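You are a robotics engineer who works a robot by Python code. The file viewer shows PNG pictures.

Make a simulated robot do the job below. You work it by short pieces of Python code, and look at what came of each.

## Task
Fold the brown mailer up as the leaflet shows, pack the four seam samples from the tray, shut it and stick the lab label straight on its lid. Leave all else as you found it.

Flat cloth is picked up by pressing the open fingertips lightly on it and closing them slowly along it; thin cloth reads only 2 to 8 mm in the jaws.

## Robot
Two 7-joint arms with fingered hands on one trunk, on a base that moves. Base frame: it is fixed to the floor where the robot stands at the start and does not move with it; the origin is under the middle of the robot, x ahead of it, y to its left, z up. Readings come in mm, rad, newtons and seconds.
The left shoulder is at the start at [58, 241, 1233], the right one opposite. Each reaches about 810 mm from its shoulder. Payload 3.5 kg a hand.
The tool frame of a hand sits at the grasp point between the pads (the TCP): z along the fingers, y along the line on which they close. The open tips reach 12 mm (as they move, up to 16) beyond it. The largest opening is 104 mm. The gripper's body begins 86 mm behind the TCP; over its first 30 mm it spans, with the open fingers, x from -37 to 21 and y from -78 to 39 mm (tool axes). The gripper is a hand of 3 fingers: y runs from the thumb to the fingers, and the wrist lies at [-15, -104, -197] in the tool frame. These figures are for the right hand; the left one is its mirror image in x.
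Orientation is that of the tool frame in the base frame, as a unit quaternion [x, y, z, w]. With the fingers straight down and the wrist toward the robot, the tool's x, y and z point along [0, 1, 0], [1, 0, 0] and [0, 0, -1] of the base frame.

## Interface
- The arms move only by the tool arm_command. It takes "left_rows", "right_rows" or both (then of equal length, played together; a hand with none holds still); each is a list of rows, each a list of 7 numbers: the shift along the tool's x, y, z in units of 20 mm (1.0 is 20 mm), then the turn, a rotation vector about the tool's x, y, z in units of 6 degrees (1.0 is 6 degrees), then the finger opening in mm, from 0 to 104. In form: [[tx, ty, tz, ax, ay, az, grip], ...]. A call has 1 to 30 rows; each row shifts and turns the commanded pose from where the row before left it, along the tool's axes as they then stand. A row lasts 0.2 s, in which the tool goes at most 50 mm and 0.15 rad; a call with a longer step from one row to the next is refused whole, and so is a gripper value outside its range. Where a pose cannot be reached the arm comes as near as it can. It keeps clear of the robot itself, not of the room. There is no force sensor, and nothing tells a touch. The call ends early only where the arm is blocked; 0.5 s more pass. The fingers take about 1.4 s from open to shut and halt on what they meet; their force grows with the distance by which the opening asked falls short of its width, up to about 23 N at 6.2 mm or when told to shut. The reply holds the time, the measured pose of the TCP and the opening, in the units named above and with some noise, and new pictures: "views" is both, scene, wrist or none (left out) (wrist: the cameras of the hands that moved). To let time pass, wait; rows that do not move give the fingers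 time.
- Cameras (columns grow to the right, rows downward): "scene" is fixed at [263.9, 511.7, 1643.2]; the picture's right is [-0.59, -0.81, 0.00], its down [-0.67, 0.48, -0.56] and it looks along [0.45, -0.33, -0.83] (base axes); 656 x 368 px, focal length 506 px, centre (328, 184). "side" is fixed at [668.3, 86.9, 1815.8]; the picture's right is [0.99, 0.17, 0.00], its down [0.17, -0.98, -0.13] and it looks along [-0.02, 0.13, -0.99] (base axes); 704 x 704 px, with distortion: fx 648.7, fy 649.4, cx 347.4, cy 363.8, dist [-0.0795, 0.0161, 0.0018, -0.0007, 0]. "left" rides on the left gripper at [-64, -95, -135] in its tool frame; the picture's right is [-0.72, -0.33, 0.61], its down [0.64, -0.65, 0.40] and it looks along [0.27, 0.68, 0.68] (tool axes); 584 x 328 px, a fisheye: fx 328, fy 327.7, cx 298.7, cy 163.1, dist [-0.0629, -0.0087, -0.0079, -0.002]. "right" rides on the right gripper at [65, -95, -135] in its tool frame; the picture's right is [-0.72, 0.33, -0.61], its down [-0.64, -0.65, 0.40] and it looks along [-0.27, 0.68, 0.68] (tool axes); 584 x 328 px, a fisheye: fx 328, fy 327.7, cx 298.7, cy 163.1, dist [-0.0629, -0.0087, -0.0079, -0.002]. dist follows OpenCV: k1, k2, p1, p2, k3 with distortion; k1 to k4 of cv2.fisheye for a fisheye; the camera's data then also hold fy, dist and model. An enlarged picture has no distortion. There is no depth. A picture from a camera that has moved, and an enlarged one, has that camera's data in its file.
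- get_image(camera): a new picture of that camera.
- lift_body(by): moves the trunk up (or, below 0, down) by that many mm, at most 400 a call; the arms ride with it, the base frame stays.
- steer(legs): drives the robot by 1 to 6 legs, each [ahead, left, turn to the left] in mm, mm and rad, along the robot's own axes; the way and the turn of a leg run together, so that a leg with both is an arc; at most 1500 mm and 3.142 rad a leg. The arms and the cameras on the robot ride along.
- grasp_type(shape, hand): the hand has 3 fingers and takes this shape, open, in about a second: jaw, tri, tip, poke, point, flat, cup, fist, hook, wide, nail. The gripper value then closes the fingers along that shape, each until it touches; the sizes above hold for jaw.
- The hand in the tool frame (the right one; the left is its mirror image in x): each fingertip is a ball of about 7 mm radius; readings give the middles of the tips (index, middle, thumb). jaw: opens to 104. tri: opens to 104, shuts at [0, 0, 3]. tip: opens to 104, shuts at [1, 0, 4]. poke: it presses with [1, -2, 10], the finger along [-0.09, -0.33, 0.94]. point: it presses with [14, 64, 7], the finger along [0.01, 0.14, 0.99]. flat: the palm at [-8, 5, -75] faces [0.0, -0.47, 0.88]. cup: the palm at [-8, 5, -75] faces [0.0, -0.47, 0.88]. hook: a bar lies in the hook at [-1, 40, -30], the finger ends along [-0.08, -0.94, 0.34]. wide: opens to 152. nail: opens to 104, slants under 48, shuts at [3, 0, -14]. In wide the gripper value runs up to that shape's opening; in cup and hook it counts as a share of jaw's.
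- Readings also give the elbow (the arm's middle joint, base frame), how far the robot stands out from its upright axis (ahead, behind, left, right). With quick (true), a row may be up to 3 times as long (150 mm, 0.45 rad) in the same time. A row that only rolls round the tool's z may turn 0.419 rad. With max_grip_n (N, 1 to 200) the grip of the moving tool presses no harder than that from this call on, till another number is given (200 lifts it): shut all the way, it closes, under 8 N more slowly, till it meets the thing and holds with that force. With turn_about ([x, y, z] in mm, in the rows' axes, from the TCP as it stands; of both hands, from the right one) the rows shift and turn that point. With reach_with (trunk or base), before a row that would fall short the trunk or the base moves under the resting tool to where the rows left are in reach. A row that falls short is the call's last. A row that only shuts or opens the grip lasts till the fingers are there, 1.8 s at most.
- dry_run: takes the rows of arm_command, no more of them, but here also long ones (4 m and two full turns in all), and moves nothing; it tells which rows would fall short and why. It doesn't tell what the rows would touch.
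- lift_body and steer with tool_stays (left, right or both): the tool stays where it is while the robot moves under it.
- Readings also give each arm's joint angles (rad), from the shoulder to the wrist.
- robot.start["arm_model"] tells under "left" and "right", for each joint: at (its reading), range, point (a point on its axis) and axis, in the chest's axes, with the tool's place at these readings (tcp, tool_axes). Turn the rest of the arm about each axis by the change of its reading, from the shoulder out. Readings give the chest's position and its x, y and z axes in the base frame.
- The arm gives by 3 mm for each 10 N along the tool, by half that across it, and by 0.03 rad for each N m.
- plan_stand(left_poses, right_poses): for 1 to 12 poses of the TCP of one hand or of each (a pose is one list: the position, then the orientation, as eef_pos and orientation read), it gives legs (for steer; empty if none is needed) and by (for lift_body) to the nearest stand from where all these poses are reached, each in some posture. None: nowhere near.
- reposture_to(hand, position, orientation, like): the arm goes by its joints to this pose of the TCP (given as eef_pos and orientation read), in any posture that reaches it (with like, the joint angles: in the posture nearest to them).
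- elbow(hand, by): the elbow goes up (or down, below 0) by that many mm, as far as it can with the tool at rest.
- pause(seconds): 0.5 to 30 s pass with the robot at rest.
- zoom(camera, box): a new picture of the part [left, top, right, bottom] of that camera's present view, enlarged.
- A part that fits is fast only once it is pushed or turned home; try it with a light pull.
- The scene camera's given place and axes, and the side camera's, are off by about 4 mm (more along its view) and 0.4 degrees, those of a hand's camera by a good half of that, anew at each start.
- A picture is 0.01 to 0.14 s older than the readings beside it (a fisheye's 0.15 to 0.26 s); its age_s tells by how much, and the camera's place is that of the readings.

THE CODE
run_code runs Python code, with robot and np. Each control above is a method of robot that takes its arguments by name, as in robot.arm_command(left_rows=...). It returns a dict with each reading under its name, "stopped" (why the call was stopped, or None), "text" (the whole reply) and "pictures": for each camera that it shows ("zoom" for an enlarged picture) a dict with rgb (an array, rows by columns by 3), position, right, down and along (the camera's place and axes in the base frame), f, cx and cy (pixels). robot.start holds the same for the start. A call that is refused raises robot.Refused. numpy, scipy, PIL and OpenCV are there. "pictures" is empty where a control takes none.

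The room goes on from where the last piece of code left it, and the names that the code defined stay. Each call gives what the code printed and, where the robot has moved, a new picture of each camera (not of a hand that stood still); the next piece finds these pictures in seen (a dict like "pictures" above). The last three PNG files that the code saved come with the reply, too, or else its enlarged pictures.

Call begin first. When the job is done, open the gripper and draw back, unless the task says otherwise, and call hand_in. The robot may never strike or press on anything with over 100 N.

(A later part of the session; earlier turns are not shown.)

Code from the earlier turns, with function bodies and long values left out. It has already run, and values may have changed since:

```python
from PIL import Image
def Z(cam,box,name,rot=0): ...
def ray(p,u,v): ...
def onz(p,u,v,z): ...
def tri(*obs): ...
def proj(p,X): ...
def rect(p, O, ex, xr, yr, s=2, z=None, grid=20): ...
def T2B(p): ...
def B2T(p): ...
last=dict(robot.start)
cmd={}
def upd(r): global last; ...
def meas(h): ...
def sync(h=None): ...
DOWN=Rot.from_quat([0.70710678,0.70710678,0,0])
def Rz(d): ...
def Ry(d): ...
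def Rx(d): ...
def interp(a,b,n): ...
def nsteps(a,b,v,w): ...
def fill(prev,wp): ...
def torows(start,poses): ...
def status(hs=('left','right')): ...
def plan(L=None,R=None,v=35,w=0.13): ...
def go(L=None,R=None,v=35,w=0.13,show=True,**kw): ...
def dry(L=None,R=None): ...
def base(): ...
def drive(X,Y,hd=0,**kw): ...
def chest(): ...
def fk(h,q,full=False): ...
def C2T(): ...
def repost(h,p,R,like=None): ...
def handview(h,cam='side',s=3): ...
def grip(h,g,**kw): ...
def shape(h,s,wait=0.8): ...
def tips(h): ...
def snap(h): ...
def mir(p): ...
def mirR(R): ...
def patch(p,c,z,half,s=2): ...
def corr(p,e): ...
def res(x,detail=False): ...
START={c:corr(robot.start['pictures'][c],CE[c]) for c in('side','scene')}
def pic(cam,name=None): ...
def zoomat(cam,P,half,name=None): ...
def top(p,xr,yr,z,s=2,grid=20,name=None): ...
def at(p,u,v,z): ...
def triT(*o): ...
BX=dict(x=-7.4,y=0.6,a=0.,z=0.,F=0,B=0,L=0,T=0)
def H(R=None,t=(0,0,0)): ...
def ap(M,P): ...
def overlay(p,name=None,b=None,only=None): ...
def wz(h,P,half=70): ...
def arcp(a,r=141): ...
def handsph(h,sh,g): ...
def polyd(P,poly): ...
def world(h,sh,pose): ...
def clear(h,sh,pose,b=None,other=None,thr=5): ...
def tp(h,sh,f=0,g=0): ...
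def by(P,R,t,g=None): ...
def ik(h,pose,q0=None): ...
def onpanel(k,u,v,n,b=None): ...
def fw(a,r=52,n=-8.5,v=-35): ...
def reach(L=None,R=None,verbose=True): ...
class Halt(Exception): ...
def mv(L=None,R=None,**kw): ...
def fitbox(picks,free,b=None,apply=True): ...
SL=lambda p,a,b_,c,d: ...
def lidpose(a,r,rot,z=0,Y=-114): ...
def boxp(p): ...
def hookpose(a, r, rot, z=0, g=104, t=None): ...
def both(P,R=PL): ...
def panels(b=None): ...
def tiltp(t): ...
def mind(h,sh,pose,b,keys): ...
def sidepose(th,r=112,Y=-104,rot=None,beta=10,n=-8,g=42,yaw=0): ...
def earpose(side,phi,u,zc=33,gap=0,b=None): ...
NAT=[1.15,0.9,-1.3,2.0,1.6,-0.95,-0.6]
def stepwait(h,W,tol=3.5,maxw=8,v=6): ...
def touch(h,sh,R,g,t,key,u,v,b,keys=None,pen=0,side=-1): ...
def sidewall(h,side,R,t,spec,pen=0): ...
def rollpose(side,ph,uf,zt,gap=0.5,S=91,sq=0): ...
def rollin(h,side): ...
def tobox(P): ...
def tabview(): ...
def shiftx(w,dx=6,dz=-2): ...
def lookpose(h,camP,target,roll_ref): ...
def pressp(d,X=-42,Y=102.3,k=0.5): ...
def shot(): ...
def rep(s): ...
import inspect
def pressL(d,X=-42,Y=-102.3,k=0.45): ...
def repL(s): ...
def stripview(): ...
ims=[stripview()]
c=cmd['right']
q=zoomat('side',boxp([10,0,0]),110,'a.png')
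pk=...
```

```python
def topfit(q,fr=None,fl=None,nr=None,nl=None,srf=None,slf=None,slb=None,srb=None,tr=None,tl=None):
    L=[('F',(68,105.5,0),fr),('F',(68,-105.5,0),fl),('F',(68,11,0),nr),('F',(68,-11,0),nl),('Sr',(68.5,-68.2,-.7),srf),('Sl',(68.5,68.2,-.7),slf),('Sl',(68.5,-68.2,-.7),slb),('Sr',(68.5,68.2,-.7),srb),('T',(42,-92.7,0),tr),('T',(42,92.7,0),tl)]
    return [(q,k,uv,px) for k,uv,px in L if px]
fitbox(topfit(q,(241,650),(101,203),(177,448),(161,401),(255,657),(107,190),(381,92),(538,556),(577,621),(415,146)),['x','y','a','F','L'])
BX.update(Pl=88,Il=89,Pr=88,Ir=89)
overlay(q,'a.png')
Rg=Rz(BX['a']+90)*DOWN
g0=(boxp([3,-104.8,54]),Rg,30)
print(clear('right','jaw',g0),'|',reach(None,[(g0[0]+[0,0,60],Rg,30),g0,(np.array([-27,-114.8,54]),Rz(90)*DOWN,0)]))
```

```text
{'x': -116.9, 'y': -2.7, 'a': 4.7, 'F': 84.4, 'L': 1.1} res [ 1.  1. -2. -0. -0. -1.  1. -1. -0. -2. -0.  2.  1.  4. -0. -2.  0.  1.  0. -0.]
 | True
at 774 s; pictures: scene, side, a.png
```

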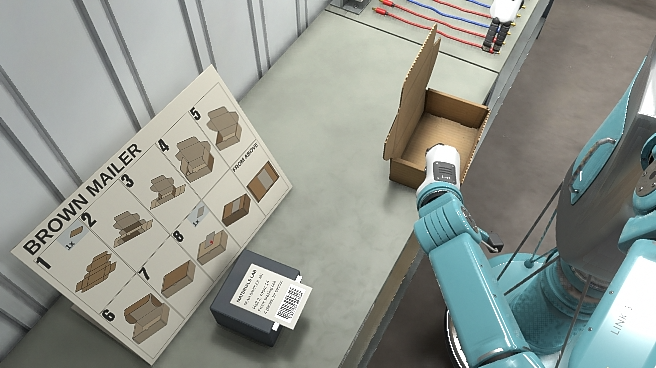

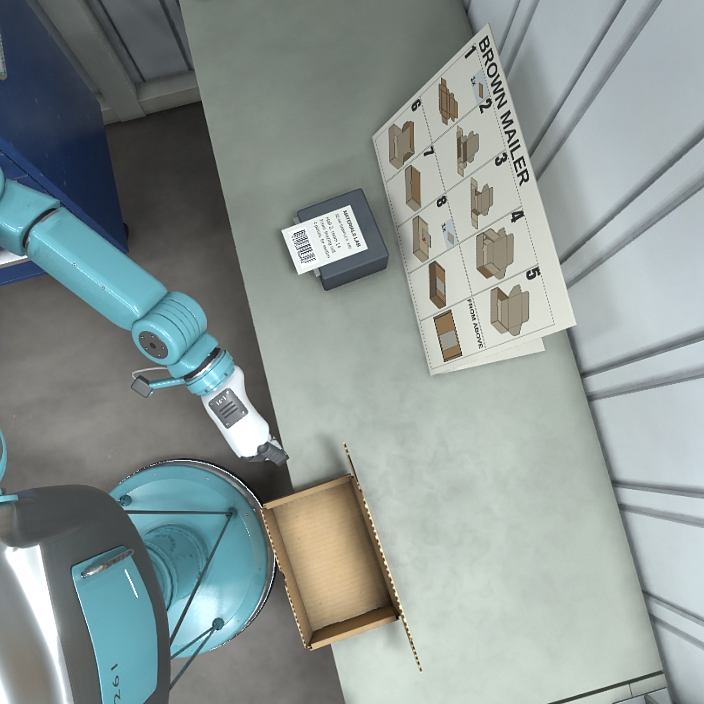

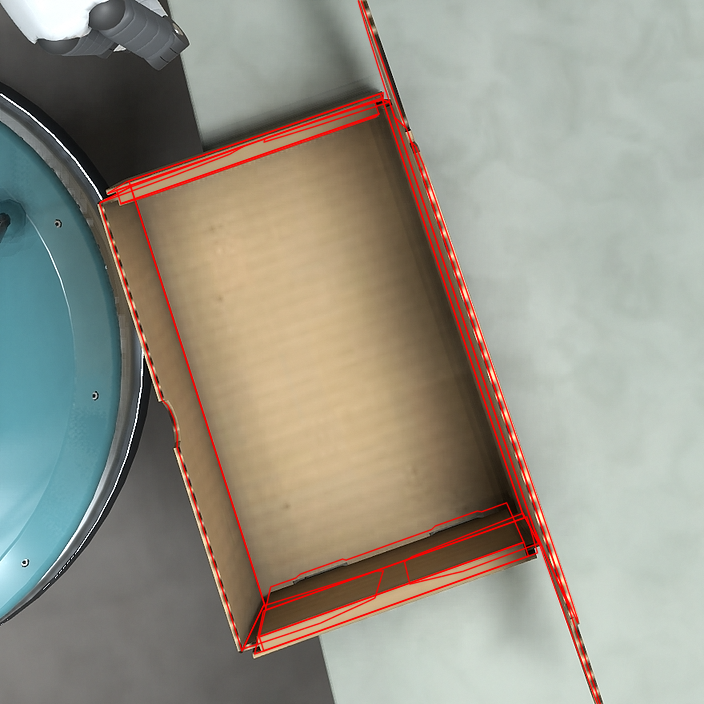

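```python
g0=(boxp([3,-105.2,52]),Rg,30)
mv(R=[(g0[0]+[0,0,75],Rg,30)],v=20);upd(robot.pause(seconds=0.5))
mv(R=[g0],v=10)
grip('right',0,max_grip_n=16);upd(robot.pause(seconds=1));print(last['right_grip_width'])
mv(R=[(np.array([-27,-110.2,52.]),Rz(90)*DOWN,0)],v=5)
grip('right',30,max_grip_n=200);upd(robot.pause(seconds=0.8))
c=cmd['right']
mv(R=[(c[0]+[0,0,60],None,None),(c[0]+[-60,-100,110],None,None)],v=12)
BX.update(x=-30,y=-5,a=0)
q=zoomat('side',boxp([10,0,0]),110,'a.png');overlay(q,'b.png')
```

```text
right pos [-104.2 -106.9  127.5] err [1.1 0.4 0.5] rot err deg [ 0.2 -0.2 -0.1] grip 31.3 J [0.88, 0.63, -0.74, 1.95, 1.42, -1.48, -0.66]
right pos [-104.4 -104.5   52.6] err [0.9 2.8 0.6] rot err deg [ 0.2 -0.2 -0.1] grip 31.3 J [0.75, 0.62, -0.8, 1.85, 1.33, -1.35, -0.8]
4.4
right pos [ -26.8 -109.5   52.7] err [0.2 0.7 0.7] rot err deg [0.3 0.2 0.3] grip 3.1 J [0.9, 0.49, -0.79, 1.51, 1.35, -1.36, -0.92]
right pos [ -86.8 -210.6  162.3] err [ 0.2 -0.4  0.3] rot err deg [ 0.1 -0.   0. ] grip 27.8 J [0.86, 0.85, -0.56, 1.91, 1.62, -1.54, -0.79]
at 791 s; pictures: scene, right, side, a.png, b.png
```

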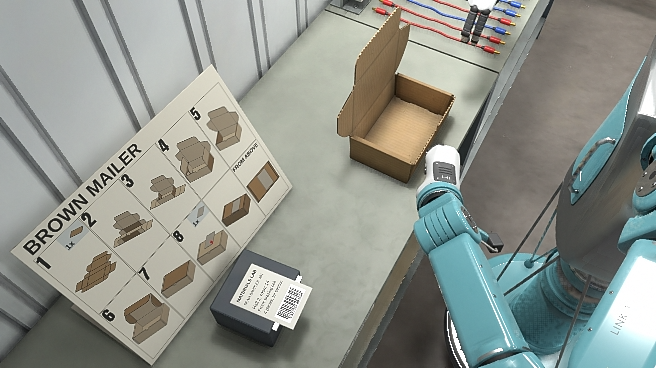

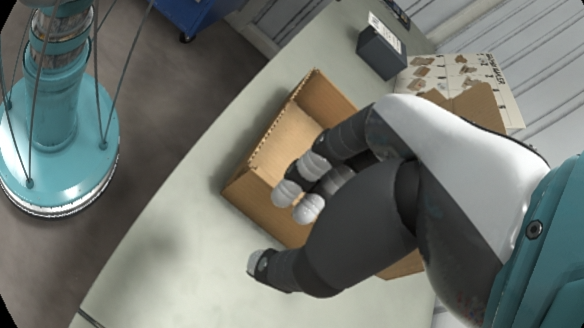

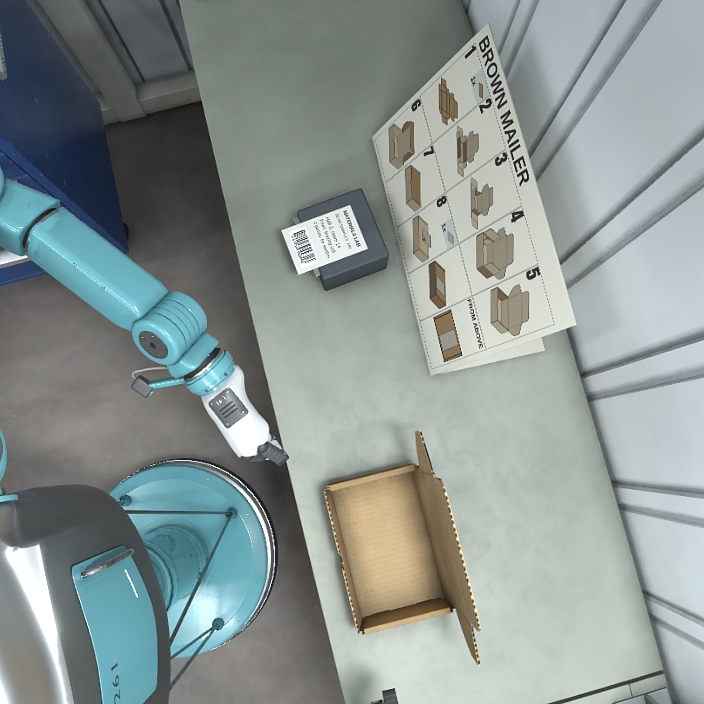

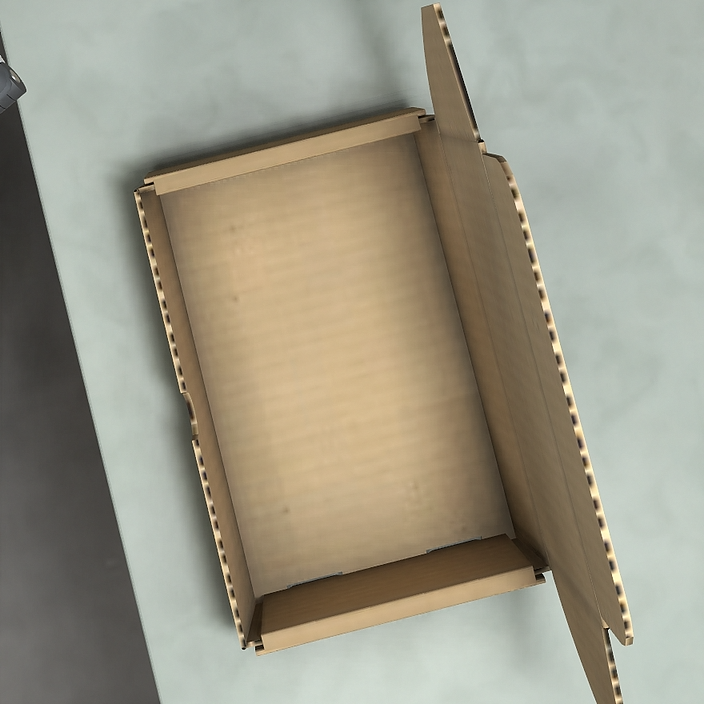

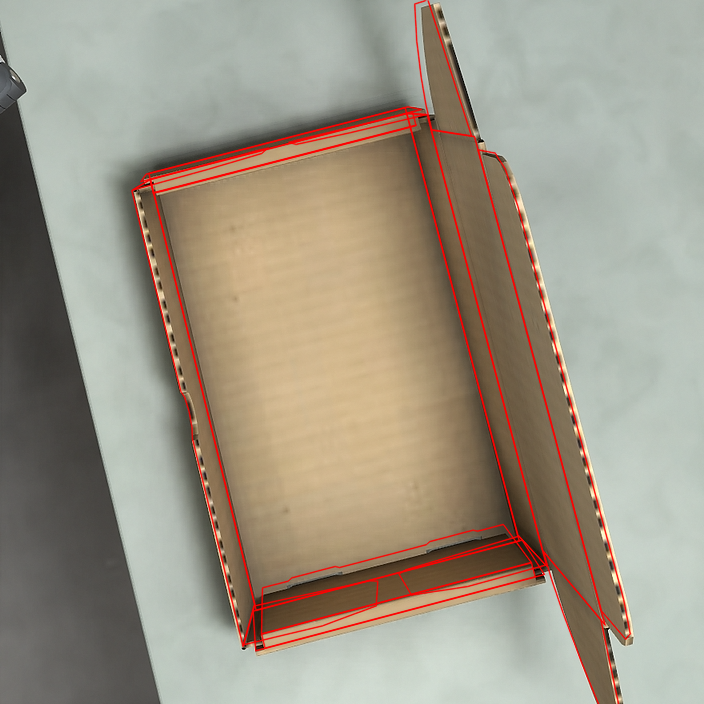

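```python
fitbox(topfit(q,(243,648),(136,191),(195,440),(185,392),(257,655),(144,178),(424,109),(546,581),None,None),['x','y','a','F'])
s=START['side'];s=pic('side')
for uv in ((128,253),(100,255),(0,285),(193,100),(107,122)):
    print(uv,at(s,*uv,-780))
print(base());print(last['text'][-900:])
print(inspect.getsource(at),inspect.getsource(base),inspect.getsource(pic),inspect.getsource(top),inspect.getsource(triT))
```

```text
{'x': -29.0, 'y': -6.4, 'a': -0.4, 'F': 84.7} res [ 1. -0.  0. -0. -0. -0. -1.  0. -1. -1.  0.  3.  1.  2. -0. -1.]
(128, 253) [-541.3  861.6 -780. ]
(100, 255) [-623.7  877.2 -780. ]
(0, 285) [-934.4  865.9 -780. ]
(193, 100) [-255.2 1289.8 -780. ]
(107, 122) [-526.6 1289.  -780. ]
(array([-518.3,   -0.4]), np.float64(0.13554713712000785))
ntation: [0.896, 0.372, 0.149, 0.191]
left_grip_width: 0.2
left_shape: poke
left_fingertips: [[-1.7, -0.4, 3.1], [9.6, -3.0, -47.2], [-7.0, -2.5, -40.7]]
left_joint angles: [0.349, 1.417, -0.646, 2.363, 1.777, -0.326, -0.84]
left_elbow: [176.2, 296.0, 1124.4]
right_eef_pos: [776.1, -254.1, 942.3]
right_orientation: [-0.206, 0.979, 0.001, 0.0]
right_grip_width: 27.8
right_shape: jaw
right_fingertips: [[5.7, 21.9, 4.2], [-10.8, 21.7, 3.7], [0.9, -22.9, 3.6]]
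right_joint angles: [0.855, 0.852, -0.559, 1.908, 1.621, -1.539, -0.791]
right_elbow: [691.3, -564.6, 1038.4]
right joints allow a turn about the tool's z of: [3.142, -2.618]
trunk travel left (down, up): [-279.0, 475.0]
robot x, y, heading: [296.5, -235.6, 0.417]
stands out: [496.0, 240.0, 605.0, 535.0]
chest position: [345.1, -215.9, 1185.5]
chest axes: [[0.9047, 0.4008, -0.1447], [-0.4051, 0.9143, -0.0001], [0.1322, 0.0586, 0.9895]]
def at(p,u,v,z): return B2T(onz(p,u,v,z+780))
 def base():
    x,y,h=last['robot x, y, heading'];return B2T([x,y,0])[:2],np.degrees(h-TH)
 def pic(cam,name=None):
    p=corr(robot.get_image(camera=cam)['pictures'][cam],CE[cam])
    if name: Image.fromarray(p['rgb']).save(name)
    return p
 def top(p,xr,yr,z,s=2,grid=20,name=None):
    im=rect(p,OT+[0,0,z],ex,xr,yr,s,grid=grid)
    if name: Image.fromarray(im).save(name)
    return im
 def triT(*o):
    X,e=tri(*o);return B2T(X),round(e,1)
at 791 s; pictures: none, as the robot has not moved
```

```python
shape('left','jaw',1.0)
repost('left',np.array([-150,260,190.]),Rz(-10)*DOWN,NAT)
mv(R=[(np.array([-190,-230,170.]),Rz(50)*DOWN,40)],v=25)
print(B2T(last['left_elbow']),B2T(last['right_elbow']),last['stands out'])
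drive(-500,380,0)
status();print(B2T(last['left_elbow']))
```

```text
Traceback (most recent call last):
  File "code120", line 2, in <module>
    repost('left',np.array([-150,260,190.]),Rz(-10)*DOWN,NAT)
    ~~~~~~^^^^^^^^^^^^^^^^^^^^^^^^^^^^^^^^^^^^^^^^^^^^^^^^^^^
  File "code13", line 4, in repost
    r=upd(robot.reposture_to(hand=h,position=[float(x) for x in T2B(p)],orientation=[float(x) for x in (RT*R).as_quat()],**kw))
          ~~~~~~~~~~~~~~~~~~^^^^^^^^^^^^^^^^^^^^^^^^^^^^^^^^^^^^^^^^^^^^^^^^^^^^^^^^^^^^^^^^^^^^^^^^^^^^^^^^^^^^^^^^^^^^^^^^^^
Refused: it found no way there; nothing moved
at 793 s; pictures: scene, left, side
```

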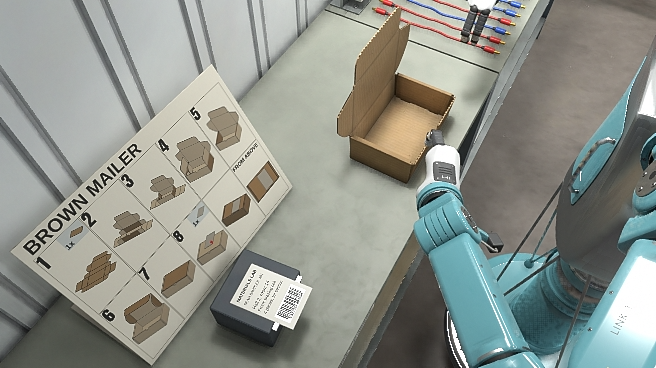

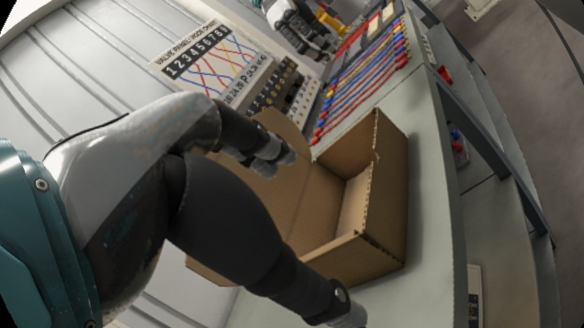

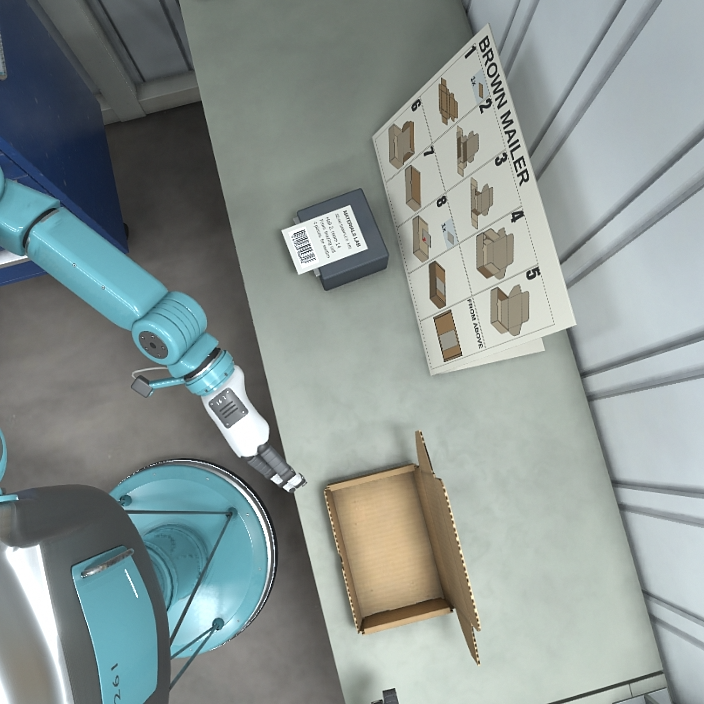

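```python
for p,yaw in (([-90,300,170],-30),([-60,300,170],-10),([-100,300,160],-50),([-60,330,160],0)):
    print(p,yaw,reach([(np.array(p,float),Rz(yaw)*DOWN,40)],None,False))
print(reach(None,[(np.array([-150,-200,150.]),Rz(70)*DOWN,40)]))
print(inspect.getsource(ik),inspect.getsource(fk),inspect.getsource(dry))
print({k:(v['range']) for k,v in zip(range(7),robot.start['arm_model']['left']['joints'])} if 'joints' in robot.start['arm_model']['left'] else robot.start['arm_model']['left'])
```

```text
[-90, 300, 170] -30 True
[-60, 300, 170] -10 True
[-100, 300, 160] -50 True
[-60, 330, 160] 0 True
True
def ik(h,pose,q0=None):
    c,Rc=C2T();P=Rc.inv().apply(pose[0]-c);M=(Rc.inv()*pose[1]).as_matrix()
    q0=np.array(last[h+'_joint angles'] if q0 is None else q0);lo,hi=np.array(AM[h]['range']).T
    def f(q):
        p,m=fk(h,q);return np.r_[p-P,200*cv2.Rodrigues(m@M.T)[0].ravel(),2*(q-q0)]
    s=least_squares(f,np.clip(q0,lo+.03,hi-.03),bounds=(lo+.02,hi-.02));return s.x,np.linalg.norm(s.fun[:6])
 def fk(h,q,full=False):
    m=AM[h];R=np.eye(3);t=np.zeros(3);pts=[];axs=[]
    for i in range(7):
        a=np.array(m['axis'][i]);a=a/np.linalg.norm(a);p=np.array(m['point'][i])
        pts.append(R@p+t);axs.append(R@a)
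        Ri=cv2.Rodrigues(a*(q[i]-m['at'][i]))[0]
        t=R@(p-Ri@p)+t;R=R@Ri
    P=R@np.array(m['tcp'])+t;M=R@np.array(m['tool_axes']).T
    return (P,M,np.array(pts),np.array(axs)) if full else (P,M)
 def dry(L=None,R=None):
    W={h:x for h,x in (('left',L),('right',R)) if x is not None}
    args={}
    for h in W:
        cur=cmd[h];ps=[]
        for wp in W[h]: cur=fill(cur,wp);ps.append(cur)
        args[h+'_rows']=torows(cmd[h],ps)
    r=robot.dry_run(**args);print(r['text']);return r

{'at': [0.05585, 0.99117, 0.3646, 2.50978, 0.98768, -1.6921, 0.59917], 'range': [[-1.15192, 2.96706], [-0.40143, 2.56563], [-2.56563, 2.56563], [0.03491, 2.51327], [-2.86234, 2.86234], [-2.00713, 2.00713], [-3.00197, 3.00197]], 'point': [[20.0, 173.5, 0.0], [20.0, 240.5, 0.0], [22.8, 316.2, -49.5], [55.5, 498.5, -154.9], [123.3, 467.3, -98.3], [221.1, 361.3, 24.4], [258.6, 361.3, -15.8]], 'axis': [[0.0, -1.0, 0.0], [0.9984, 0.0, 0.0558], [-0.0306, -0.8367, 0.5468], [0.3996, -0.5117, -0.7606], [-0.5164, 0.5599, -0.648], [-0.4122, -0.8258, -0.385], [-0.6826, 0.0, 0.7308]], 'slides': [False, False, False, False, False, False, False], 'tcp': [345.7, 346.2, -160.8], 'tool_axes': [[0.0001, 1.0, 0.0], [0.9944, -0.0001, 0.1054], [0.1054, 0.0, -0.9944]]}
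at 793 s; pictures: scene, side
```

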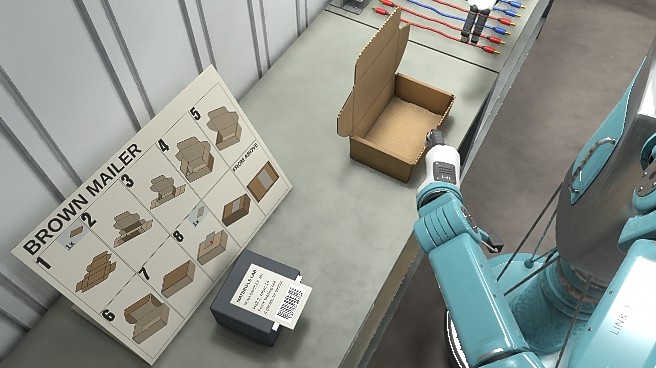

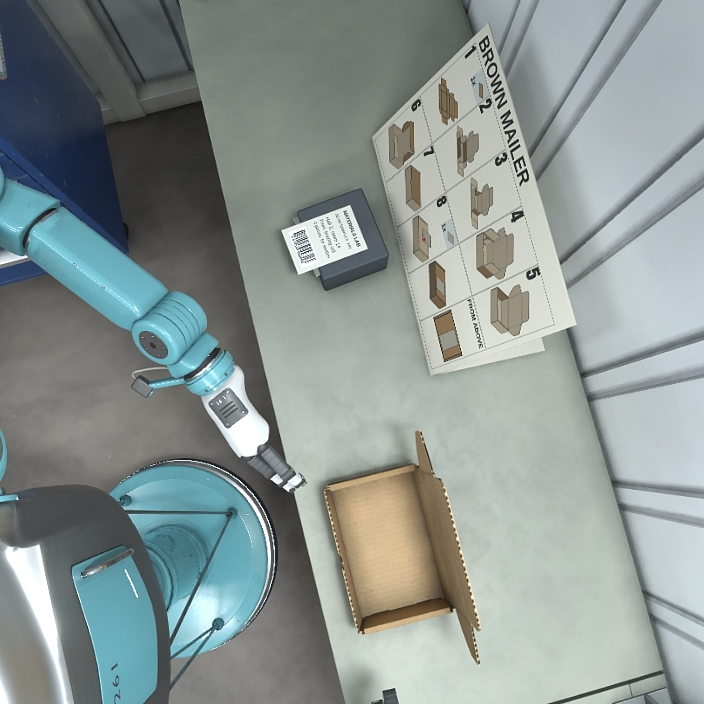

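```python
mv(L=[(np.array([-80,300,175.]),Rz(-25)*DOWN,40)],R=[(np.array([-150,-200,150.]),Rz(70)*DOWN,40)],v=25)
print(B2T(last['left_elbow']),B2T(last['right_elbow']),last['stands out'])
drive(-510,380,0)
status();print(B2T(last['left_elbow']))
```

```text
left pos [-78.5 299.8 176. ] err [ 1.5 -0.2  1. ] rot err deg [ 0.  -0.1 -0.2] grip 44.3 J [0.66, 1.35, -0.52, 2.24, 1.2, -1.08, 0.37]
right pos [-149.7 -200.   151.1] err [ 0.3 -0.   1.1] rot err deg [ 0.4 -0.   0.1] grip 38.4 J [0.57, 1.05, -0.46, 2.31, 1.43, -1.28, -0.31]
[-388.9  531.3  344. ] [-357.4 -498.9  265.1] [505.0, 240.0, 604.0, 573.0]
None (array([-506.6,  380.3]), np.float64(0.13554713712000785))
left pos [-70.8 679.2 175.4] err [0. 0. 0.] rot err deg [0. 0. 0.] grip 41.1 J [0.66, 1.35, -0.52, 2.24, 1.2, -1.08, 0.37]
right pos [-140.8  180.   150.9] err [0. 0. 0.] rot err deg [0. 0. 0.] grip 38.4 J [0.57, 1.05, -0.46, 2.31, 1.43, -1.28, -0.31]
[-380.6  909.6  345.5]
at 797 s; pictures: scene, right, left, side
```

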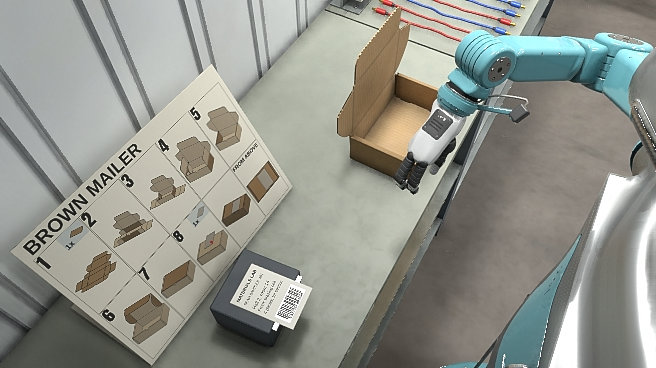

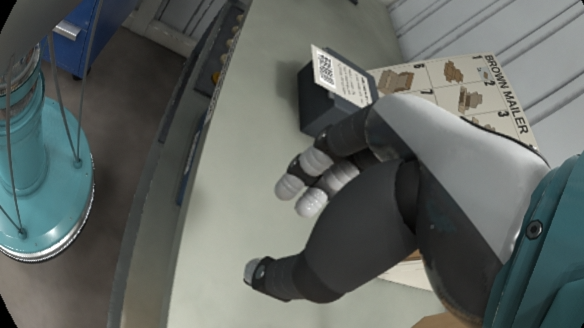

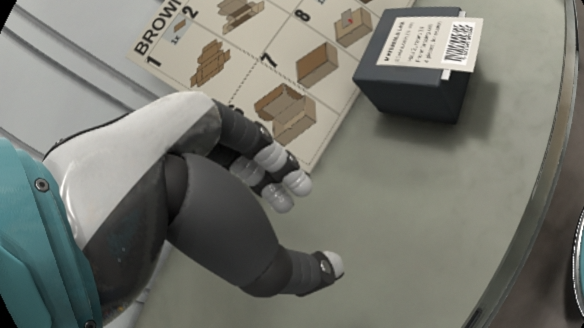

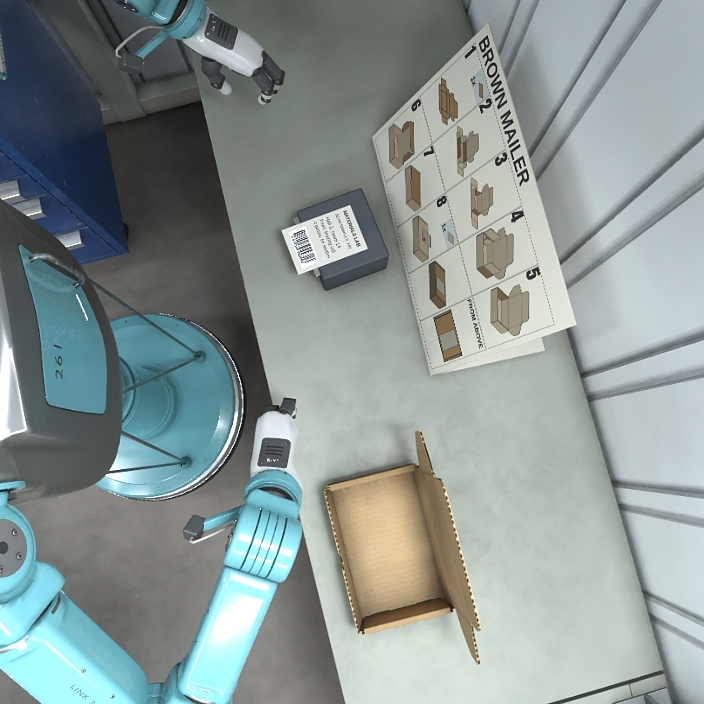

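```python
LB={}
LB['left']=zoomat('left',[0,470,70],75,'a.png')
LB['right']=zoomat('right',[0,470,70],60,'b.png')
LB['side']=zoomat('side',[10,480,70],65,'c.png')
LB['scene']=zoomat('scene',[10,480,50],100)
```

```text
at 797 s; pictures: a.png, b.png, c.png
```

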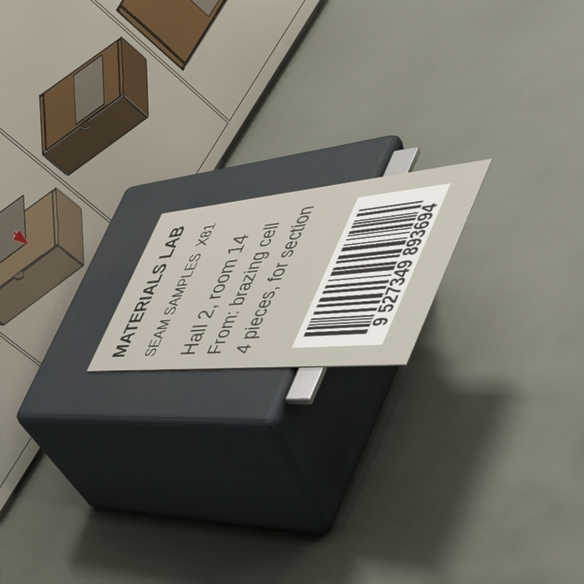

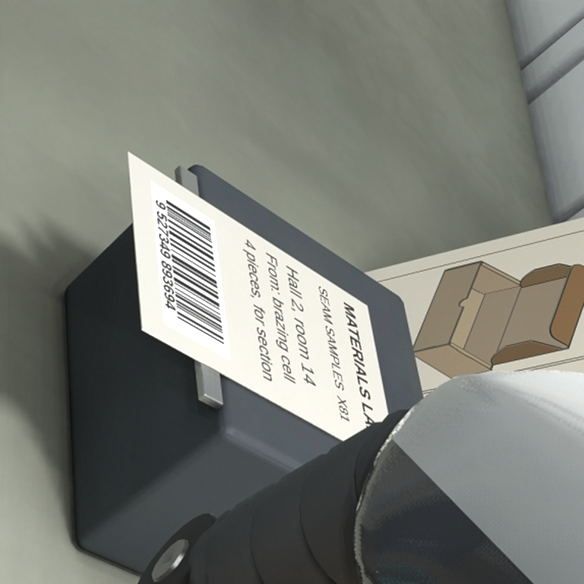

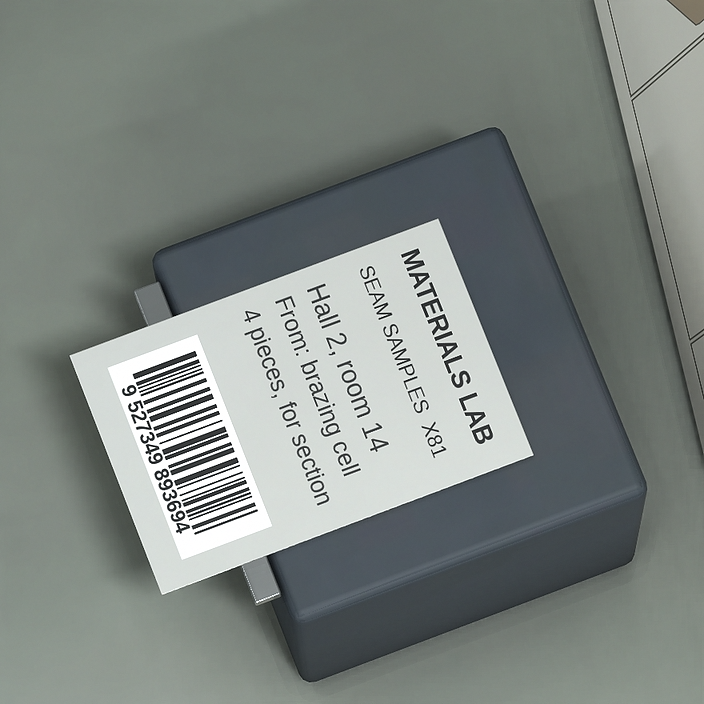

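```python
Image.fromarray(LB['scene']['rgb']).save('a.png')
z=robot.zoom(camera='scene',box=[150,150,300,290])['pictures']['zoom'];Image.fromarray(z['rgb']).save('b.png')
z=robot.zoom(camera='scene',box=[90,240,240,360])['pictures']['zoom'];Image.fromarray(z['rgb']).save('c.png')
```

```text
at 797 s; pictures: a.png, b.png, c.png
```

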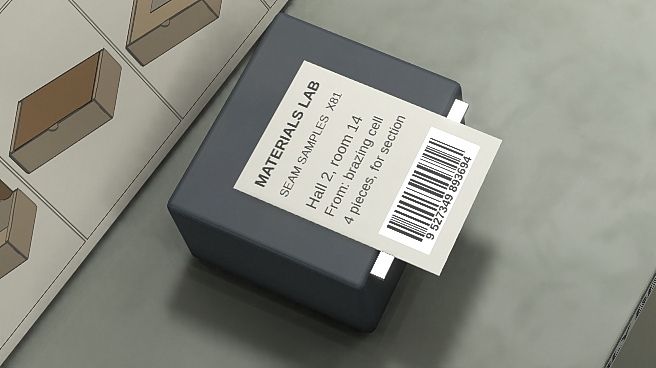

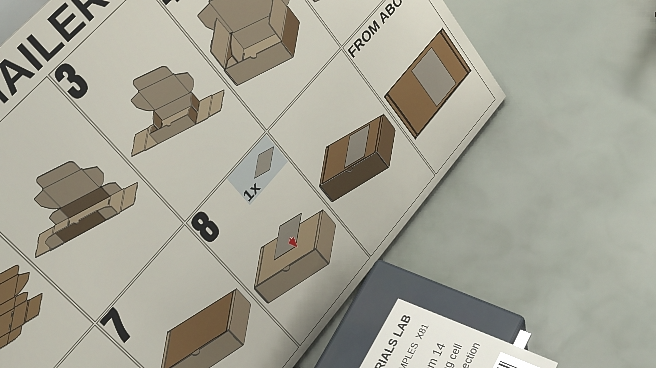

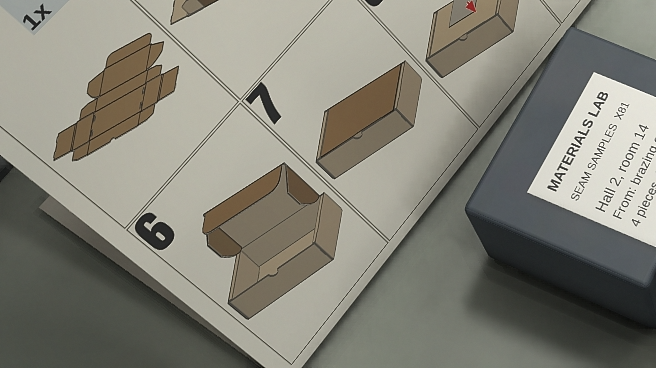

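```python
C={'FL':dict(side=(69,355),scene=(440,276),left=(408,365),right=(128,152)),
   'FR':dict(side=(162,594),scene=(502,140),left=(492,159),right=(141,331)),
   'BL':dict(side=(438,219),scene=(234,188),left=(87,371),right=(364,278)),
   'BR':dict(side=(533,456),scene=(303,60),left=(161,213))}
LC={}
for k,v in C.items():
    LC[k],e=triT(*[(LB[c],*px) for c,px in v.items()]);print(k,LC[k],e)
print(np.linalg.norm(LC['FL']-LC['FR']),np.linalg.norm(LC['BL']-LC['FL']),np.degrees(np.arctan2(*(LC['BL']+LC['BR']-LC['FL']-LC['FR'])[[1,0]])))
print('bar',triT((LB['side'],256,604),(LB['scene'],468,103),(LB['left'],419,148),(LB['right'],211,405)),triT((LB['side'],134,290),(LB['scene'],384,279),(LB['left'],311,402),(LB['right'],176,166)))
for p,yaw in (([-40,900,150],40),([-20,950,150],45),([-20,950,150],70)):
    print(p,yaw,reach([(np.array(p,float),Rz(yaw)*DOWN,40)],None,False))
```

```text
FL [-70.5 497.3  74.5] 2.9
FR [-61.  421.5  74. ] 2.9
BL [ 40.3 512.5  78.5] 2.7
BR [ 51.3 436.1  75.9] 2.2
76.40498119121166 111.9139098701927 7.604139461079937
bar (array([-34.4, 411.8,  72.6]), np.float64(5.1)) (array([-47.7, 512.1,  72.6]), np.float64(2.8))
[-40, 900, 150] 40 True
[-20, 950, 150] 45 True
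[-20, 950, 150] 70 True
at 797 s; pictures: scene, side
```

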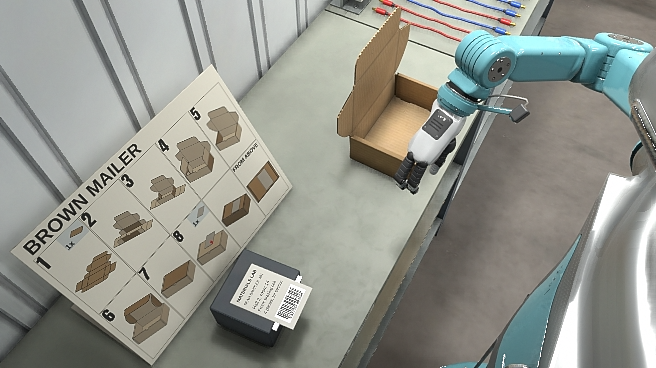

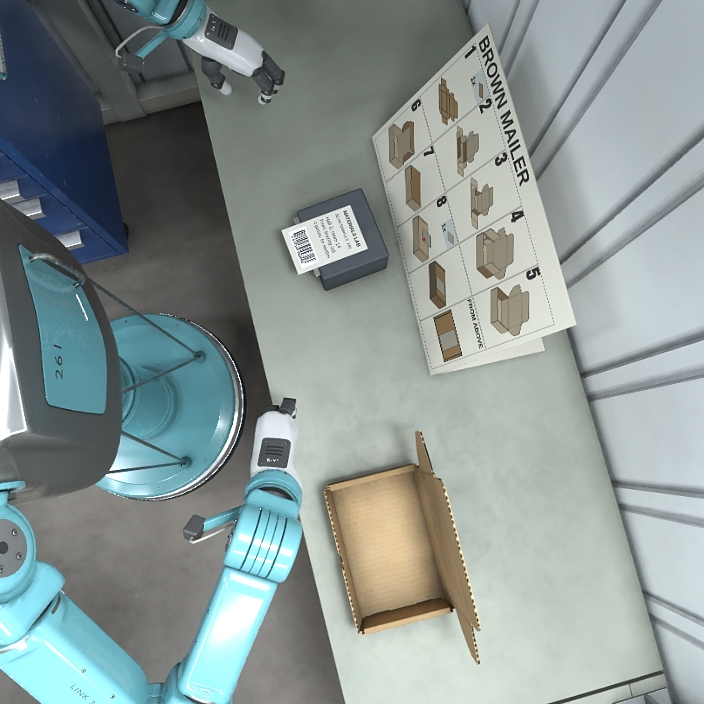

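```python
drive(-490,520,0)
mv(L=[(np.array([-60,980,150.]),Rz(75)*DOWN,60)],v=25)
print(B2T(last['left_elbow']))
p1=pic('left');z1=zoomat('left',[20,1085,5],130,'a.png')
```

```text
None (array([-491.4,  517. ]), np.float64(0.020955578093843095))
left pos [-58.7 981.1 149.6] err [ 1.3  1.1 -0.4] rot err deg [-0.2  0.1 -0.2] grip 58.0 J [0.67, 1.16, -0.51, 2.05, 0.63, -1.96, 1.76]
[-333.8 1027.7  298. ]
at 802 s; pictures: scene, right, left, side, a.png
```

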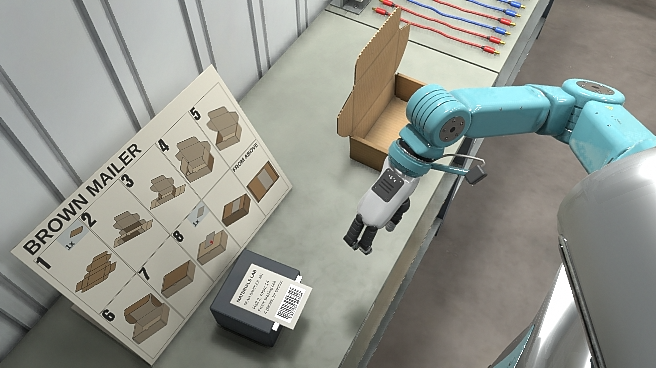

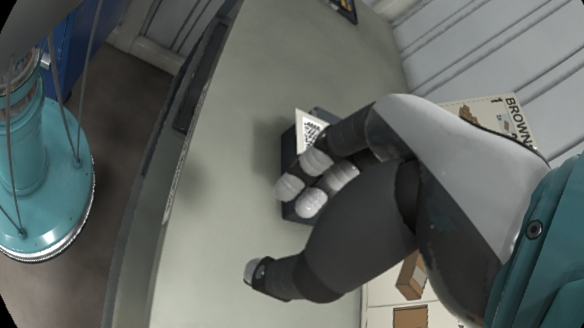

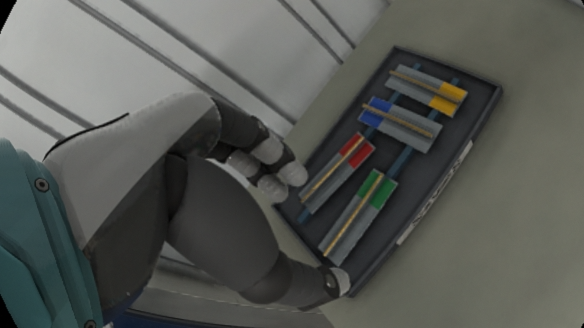

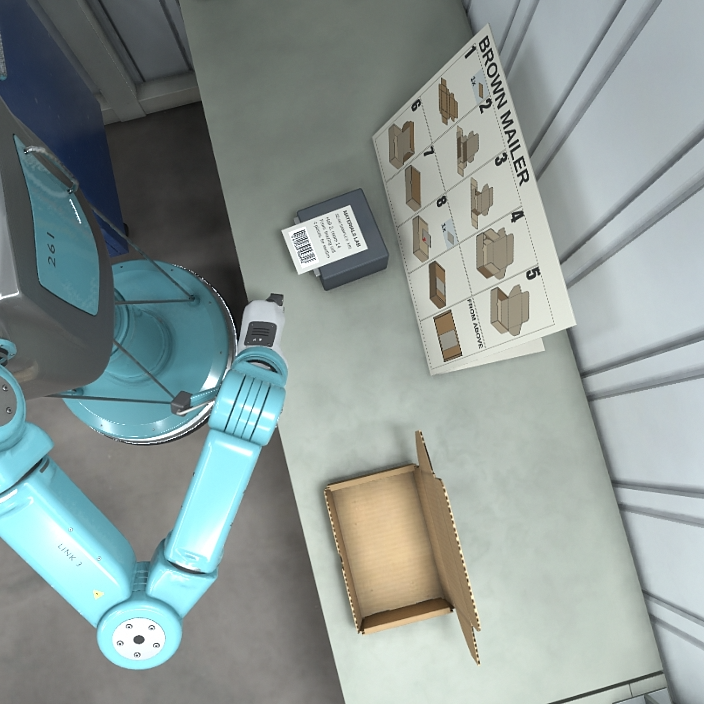

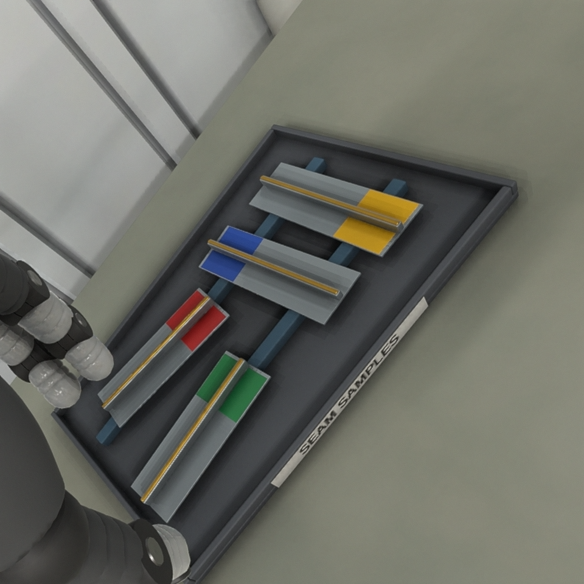

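```python
V={}
V['a1']=zoomat('left',[85,1090,10],62,'a.png');V['a2']=zoomat('left',[-35,1090,10],75,'b.png')
mv(L=[(np.array([-40,1130,110.]),Rz(5)*DOWN,60)],v=20)
print(B2T(last['left_elbow']))
z2=zoomat('left',[20,1085,5],150,'c.png')
```

```text
left pos [ -40.3 1129.6  111.6] err [-0.3 -0.4  1.6] rot err deg [-0.   0.3  0.3] grip 58.3 J [0.32, 1.59, -0.52, 1.41, 1.75, -0.6, -0.16]
[-399.4 1061.8  398.9]
at 805 s; pictures: scene, left, side, a.png, b.png, c.png
```

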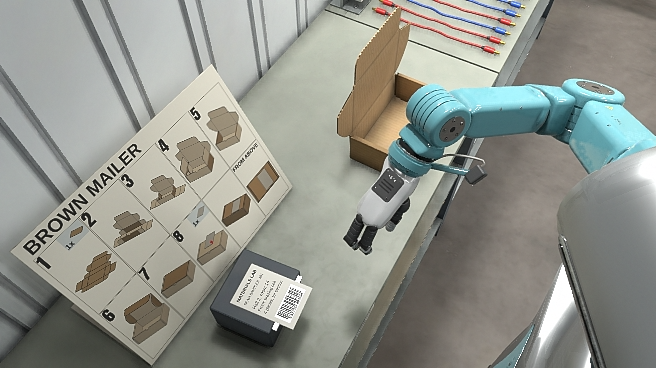

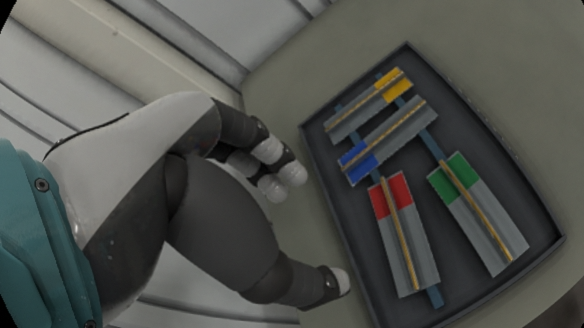

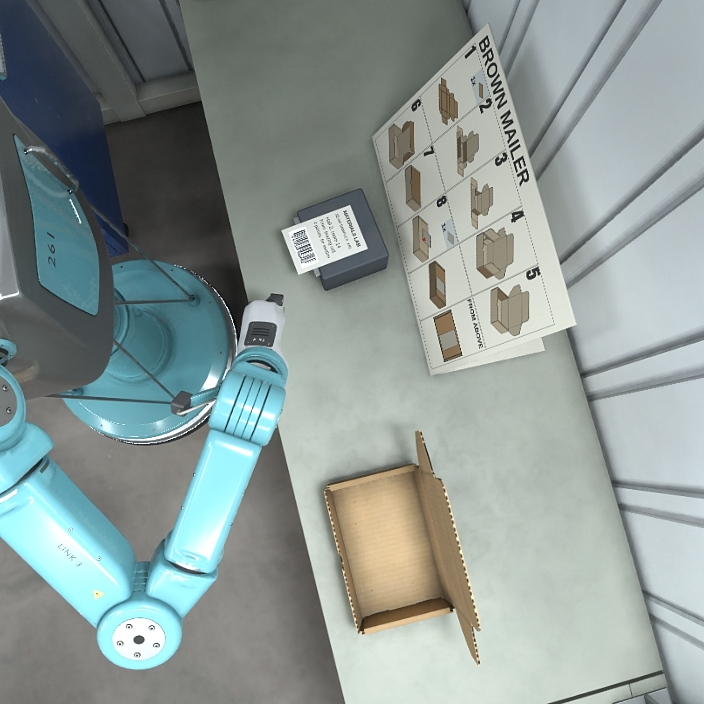

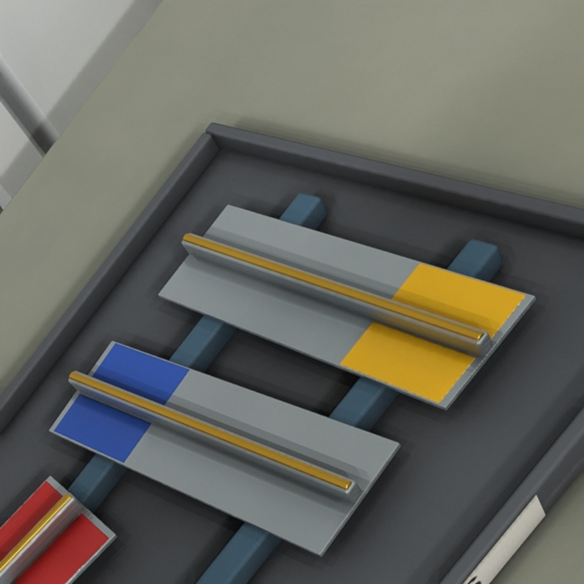

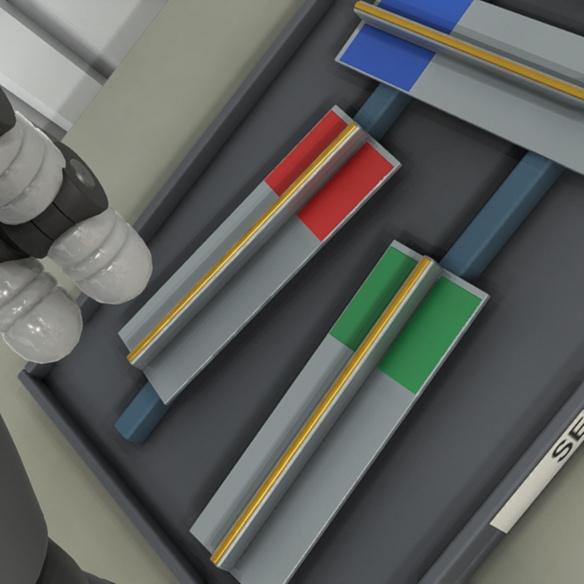

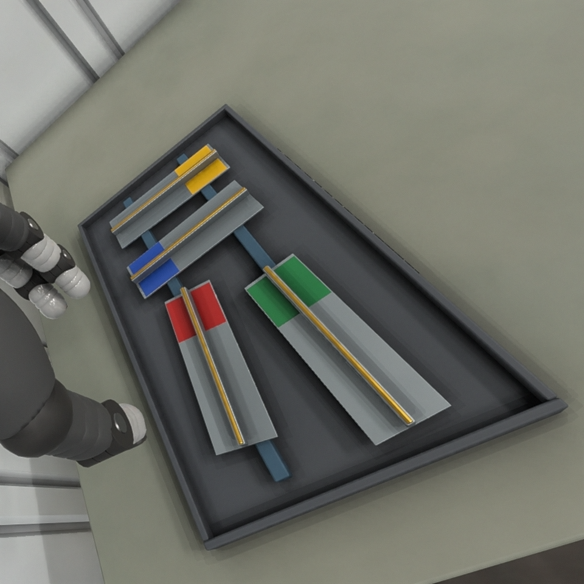

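```python
V['b1']=zoomat('left',[85,1090,10],68,'a.png');V['b2']=zoomat('left',[-40,1090,10],100,'b.png')
```

```text
at 805 s; pictures: a.png, b.png
```

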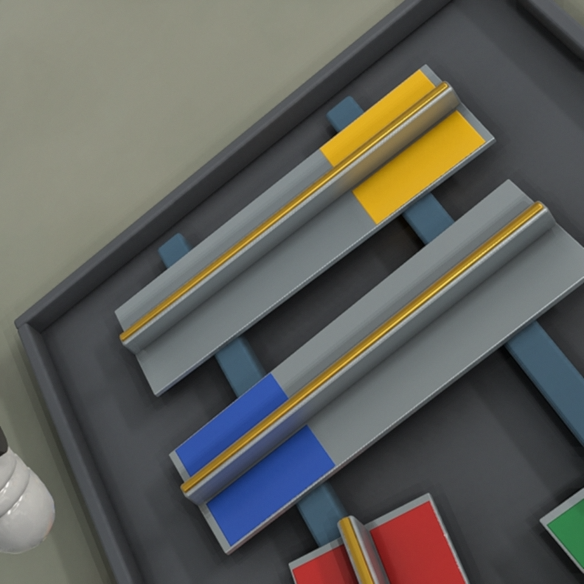

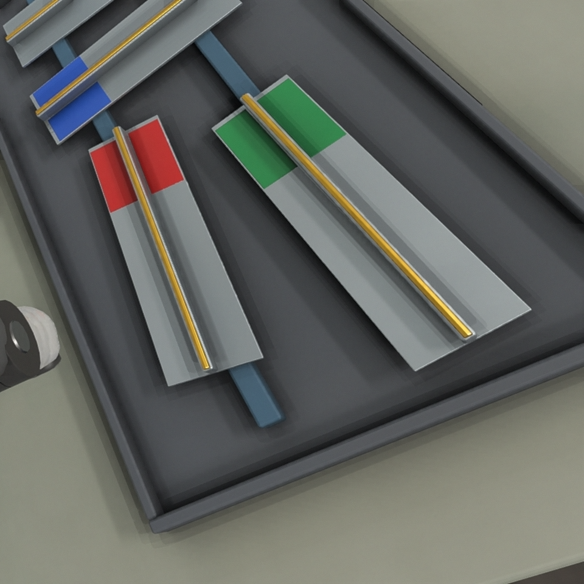

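```python
OB={
'Y':dict(c1=(('a1',229,205),('b1',115,313)),c2=(('a1',536,296),('b1',427,65)),c3=(('a1',446,409),('b1',495,139)),c4=(('a1',159,295),('b1',157,394)),r1=(('a1',186,236),('b1',122,339)),r2=(('a1',483,337),('b1',446,84))),
'B':dict(c1=(('a1',113,341),('b1',169,455)),c2=(('a1',401,442),('b1',510,180)),c4=(('a1',50,429),('b1',228,553)),r1=(('a1',73,374),('b1',184,488)),r2=(('a1',350,485),('b1',541,204))),
'R':dict(c1=(('a2',336,105),('b2',89,150)),c2=(('a2',402,163),('b2',158,116)),c3=(('a2',166,406),('b2',263,357)),c4=(('a2',118,334),('b2',168,386)),r1=(('a2',356,125),('b2',117,128)),r2=(('a2',130,358),('b2',207,368))),
'G':dict(c1=(('a2',393,240),('b2',212,128)),c2=(('a2',490,295),('b2',287,75)),c4=(('a2',190,530),('b2',415,371)),r1=(('a2',428,258),('b2',245,95)),r2=(('a2',215,560),('b2',469,334)))}
SM={}
for k,o in OB.items():
    P={}
    for n,ob in o.items():
        P[n],e=triT(*[(V[c],u,v) for c,u,v in ob]);print(k,n,P[n],e)
    d=P['r2']-P['r1'];SM[k]=dict(c=(P['r1']+P['r2'])/2,a=np.degrees(np.arctan2(d[1],d[0])),zp=np.mean([P[n][2] for n in P if n[0]=='c']))
    print(k,SM[k],np.linalg.norm(d))
print('tray',triT((V['a1'],212,124),(V['b1'],16,323)),triT((V['a2'],19,374),(V['b2'],155,527)),triT((z1,514,181),(z2,226,105)))
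print('rail',triT((V['a2'],116,426),(V['b2'],261,426)))
```

```text
Y c1 [ 118.1 1125.7   11.1] 0.5
Y c2 [ 118.4 1025.3   11. ] 0.9
Y c3 [  84.4 1025.4   10.8] 0.5
Y c4 [  83.7 1124.9   12. ] 0.3
Y r1 [ 101.2 1125.    18.4] 0.5
Y r2 [ 101.6 1025.9   17.8] 0.5
Y {'c': array([ 101.4, 1075.4,   18.1]), 'a': np.float64(-89.7481379345146), 'zp': np.float64(11.218464653972575)} 99.16639538608507
B c1 [  65.2 1129.2   11.4] 0.1
B c2 [  72.1 1029.1   10.7] 0.8
B c4 [  31.4 1126.8   11.4] 0.4
B r1 [  48.5 1127.2   18.5] 0.1
B r2 [  54.9 1028.5   18. ] 0.5
B {'c': array([  51.7, 1077.8,   18.2]), 'a': np.float64(-86.27337688783804), 'zp': np.float64(11.157315792337196)} 98.87945902712441
R c1 [  19.3 1115.    11.3] 0.1
R c2 [  15.  1081.7   10.2] 0.4
R c3 [ -84.8 1095.7    9.8] 0.6
R c4 [ -80.1 1129.5   10.6] 0.6
R r1 [  16.4 1097.9   17.9] 0.2
R r2 [ -81.5 1112.7   17. ] 0.1
R {'c': array([ -32.5, 1105.3,   17.5]), 'a': np.float64(171.4487793323284), 'zp': np.float64(10.480841394584616)} 99.00342668922914
G c1 [  -4.5 1066.4   11.8] 0.2
G c2 [  -1.7 1032.7   10.2] 0.3
G c4 [-104.5 1060.2    9.9] 0.0
G r1 [  -3.5 1049.3   18.1] 0.3
G r2 [-102.4 1042.9   17.1] 0.1
G {'c': array([ -53. , 1046.1,   17.6]), 'a': np.float64(-176.29644548644944), 'zp': np.float64(10.63935954391358)} 99.13847690671697
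tray (array([ 143. , 1154.9,    9.7]), np.float64(0.6)) (array([-115.4, 1155.1,   10. ]), np.float64(0.3)) (array([143.5, 996.1,   9.2]), np.float64(1.5))
rail (array([-101.6, 1108.1,    7.8]), np.float64(0.4))
at 805 s; pictures: none, as the robot has not moved
```

```python
def spose(k,z,g=12,flip=False,tilt=0):
    s=SM[k];a=(s['a']+90+90)%180-90    # closing direction
    if k in 'RG' and a<0: a+=180
    return (np.array([s['c'][0],s['c'][1],z]),Rz(a)*Rx(tilt)*DOWN,g)
for k in 'BYRG':
    w=spose(k,23);up=spose(k,100)
    print(k,w[0],np.degrees(np.arctan2(*w[1].apply([0,1,0])[[1,0]])),reach([up,w],None),ik('left',w))
```

```text
B [  51.7 1077.8   23. ] 3.7266231121619517 True (array([ 0.8,  1.1, -0.7,  1.1,  1.3, -0.7, -0.1]), np.float64(0.037530790108722165))
Y [ 101.4 1075.4   23. ] 0.2518620654853987 True (array([ 1. ,  0.9, -0.8,  0.7,  1.4, -0.8, -0.5]), np.float64(0.11210206648140235))
R [ -32.5 1105.3   23. ] 81.4487793323284 True (array([ 0.6,  1.1, -0.6,  1.5,  0.5, -1.5,  1.6]), np.float64(0.08096367527108642))
G [ -53.  1046.1   23. ] 93.70355451355056 True (array([ 0.6,  1. , -0.6,  1.6,  0.5, -1.7,  1.9]), np.float64(0.0828179714892347))
at 805 s; pictures: scene, side
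```

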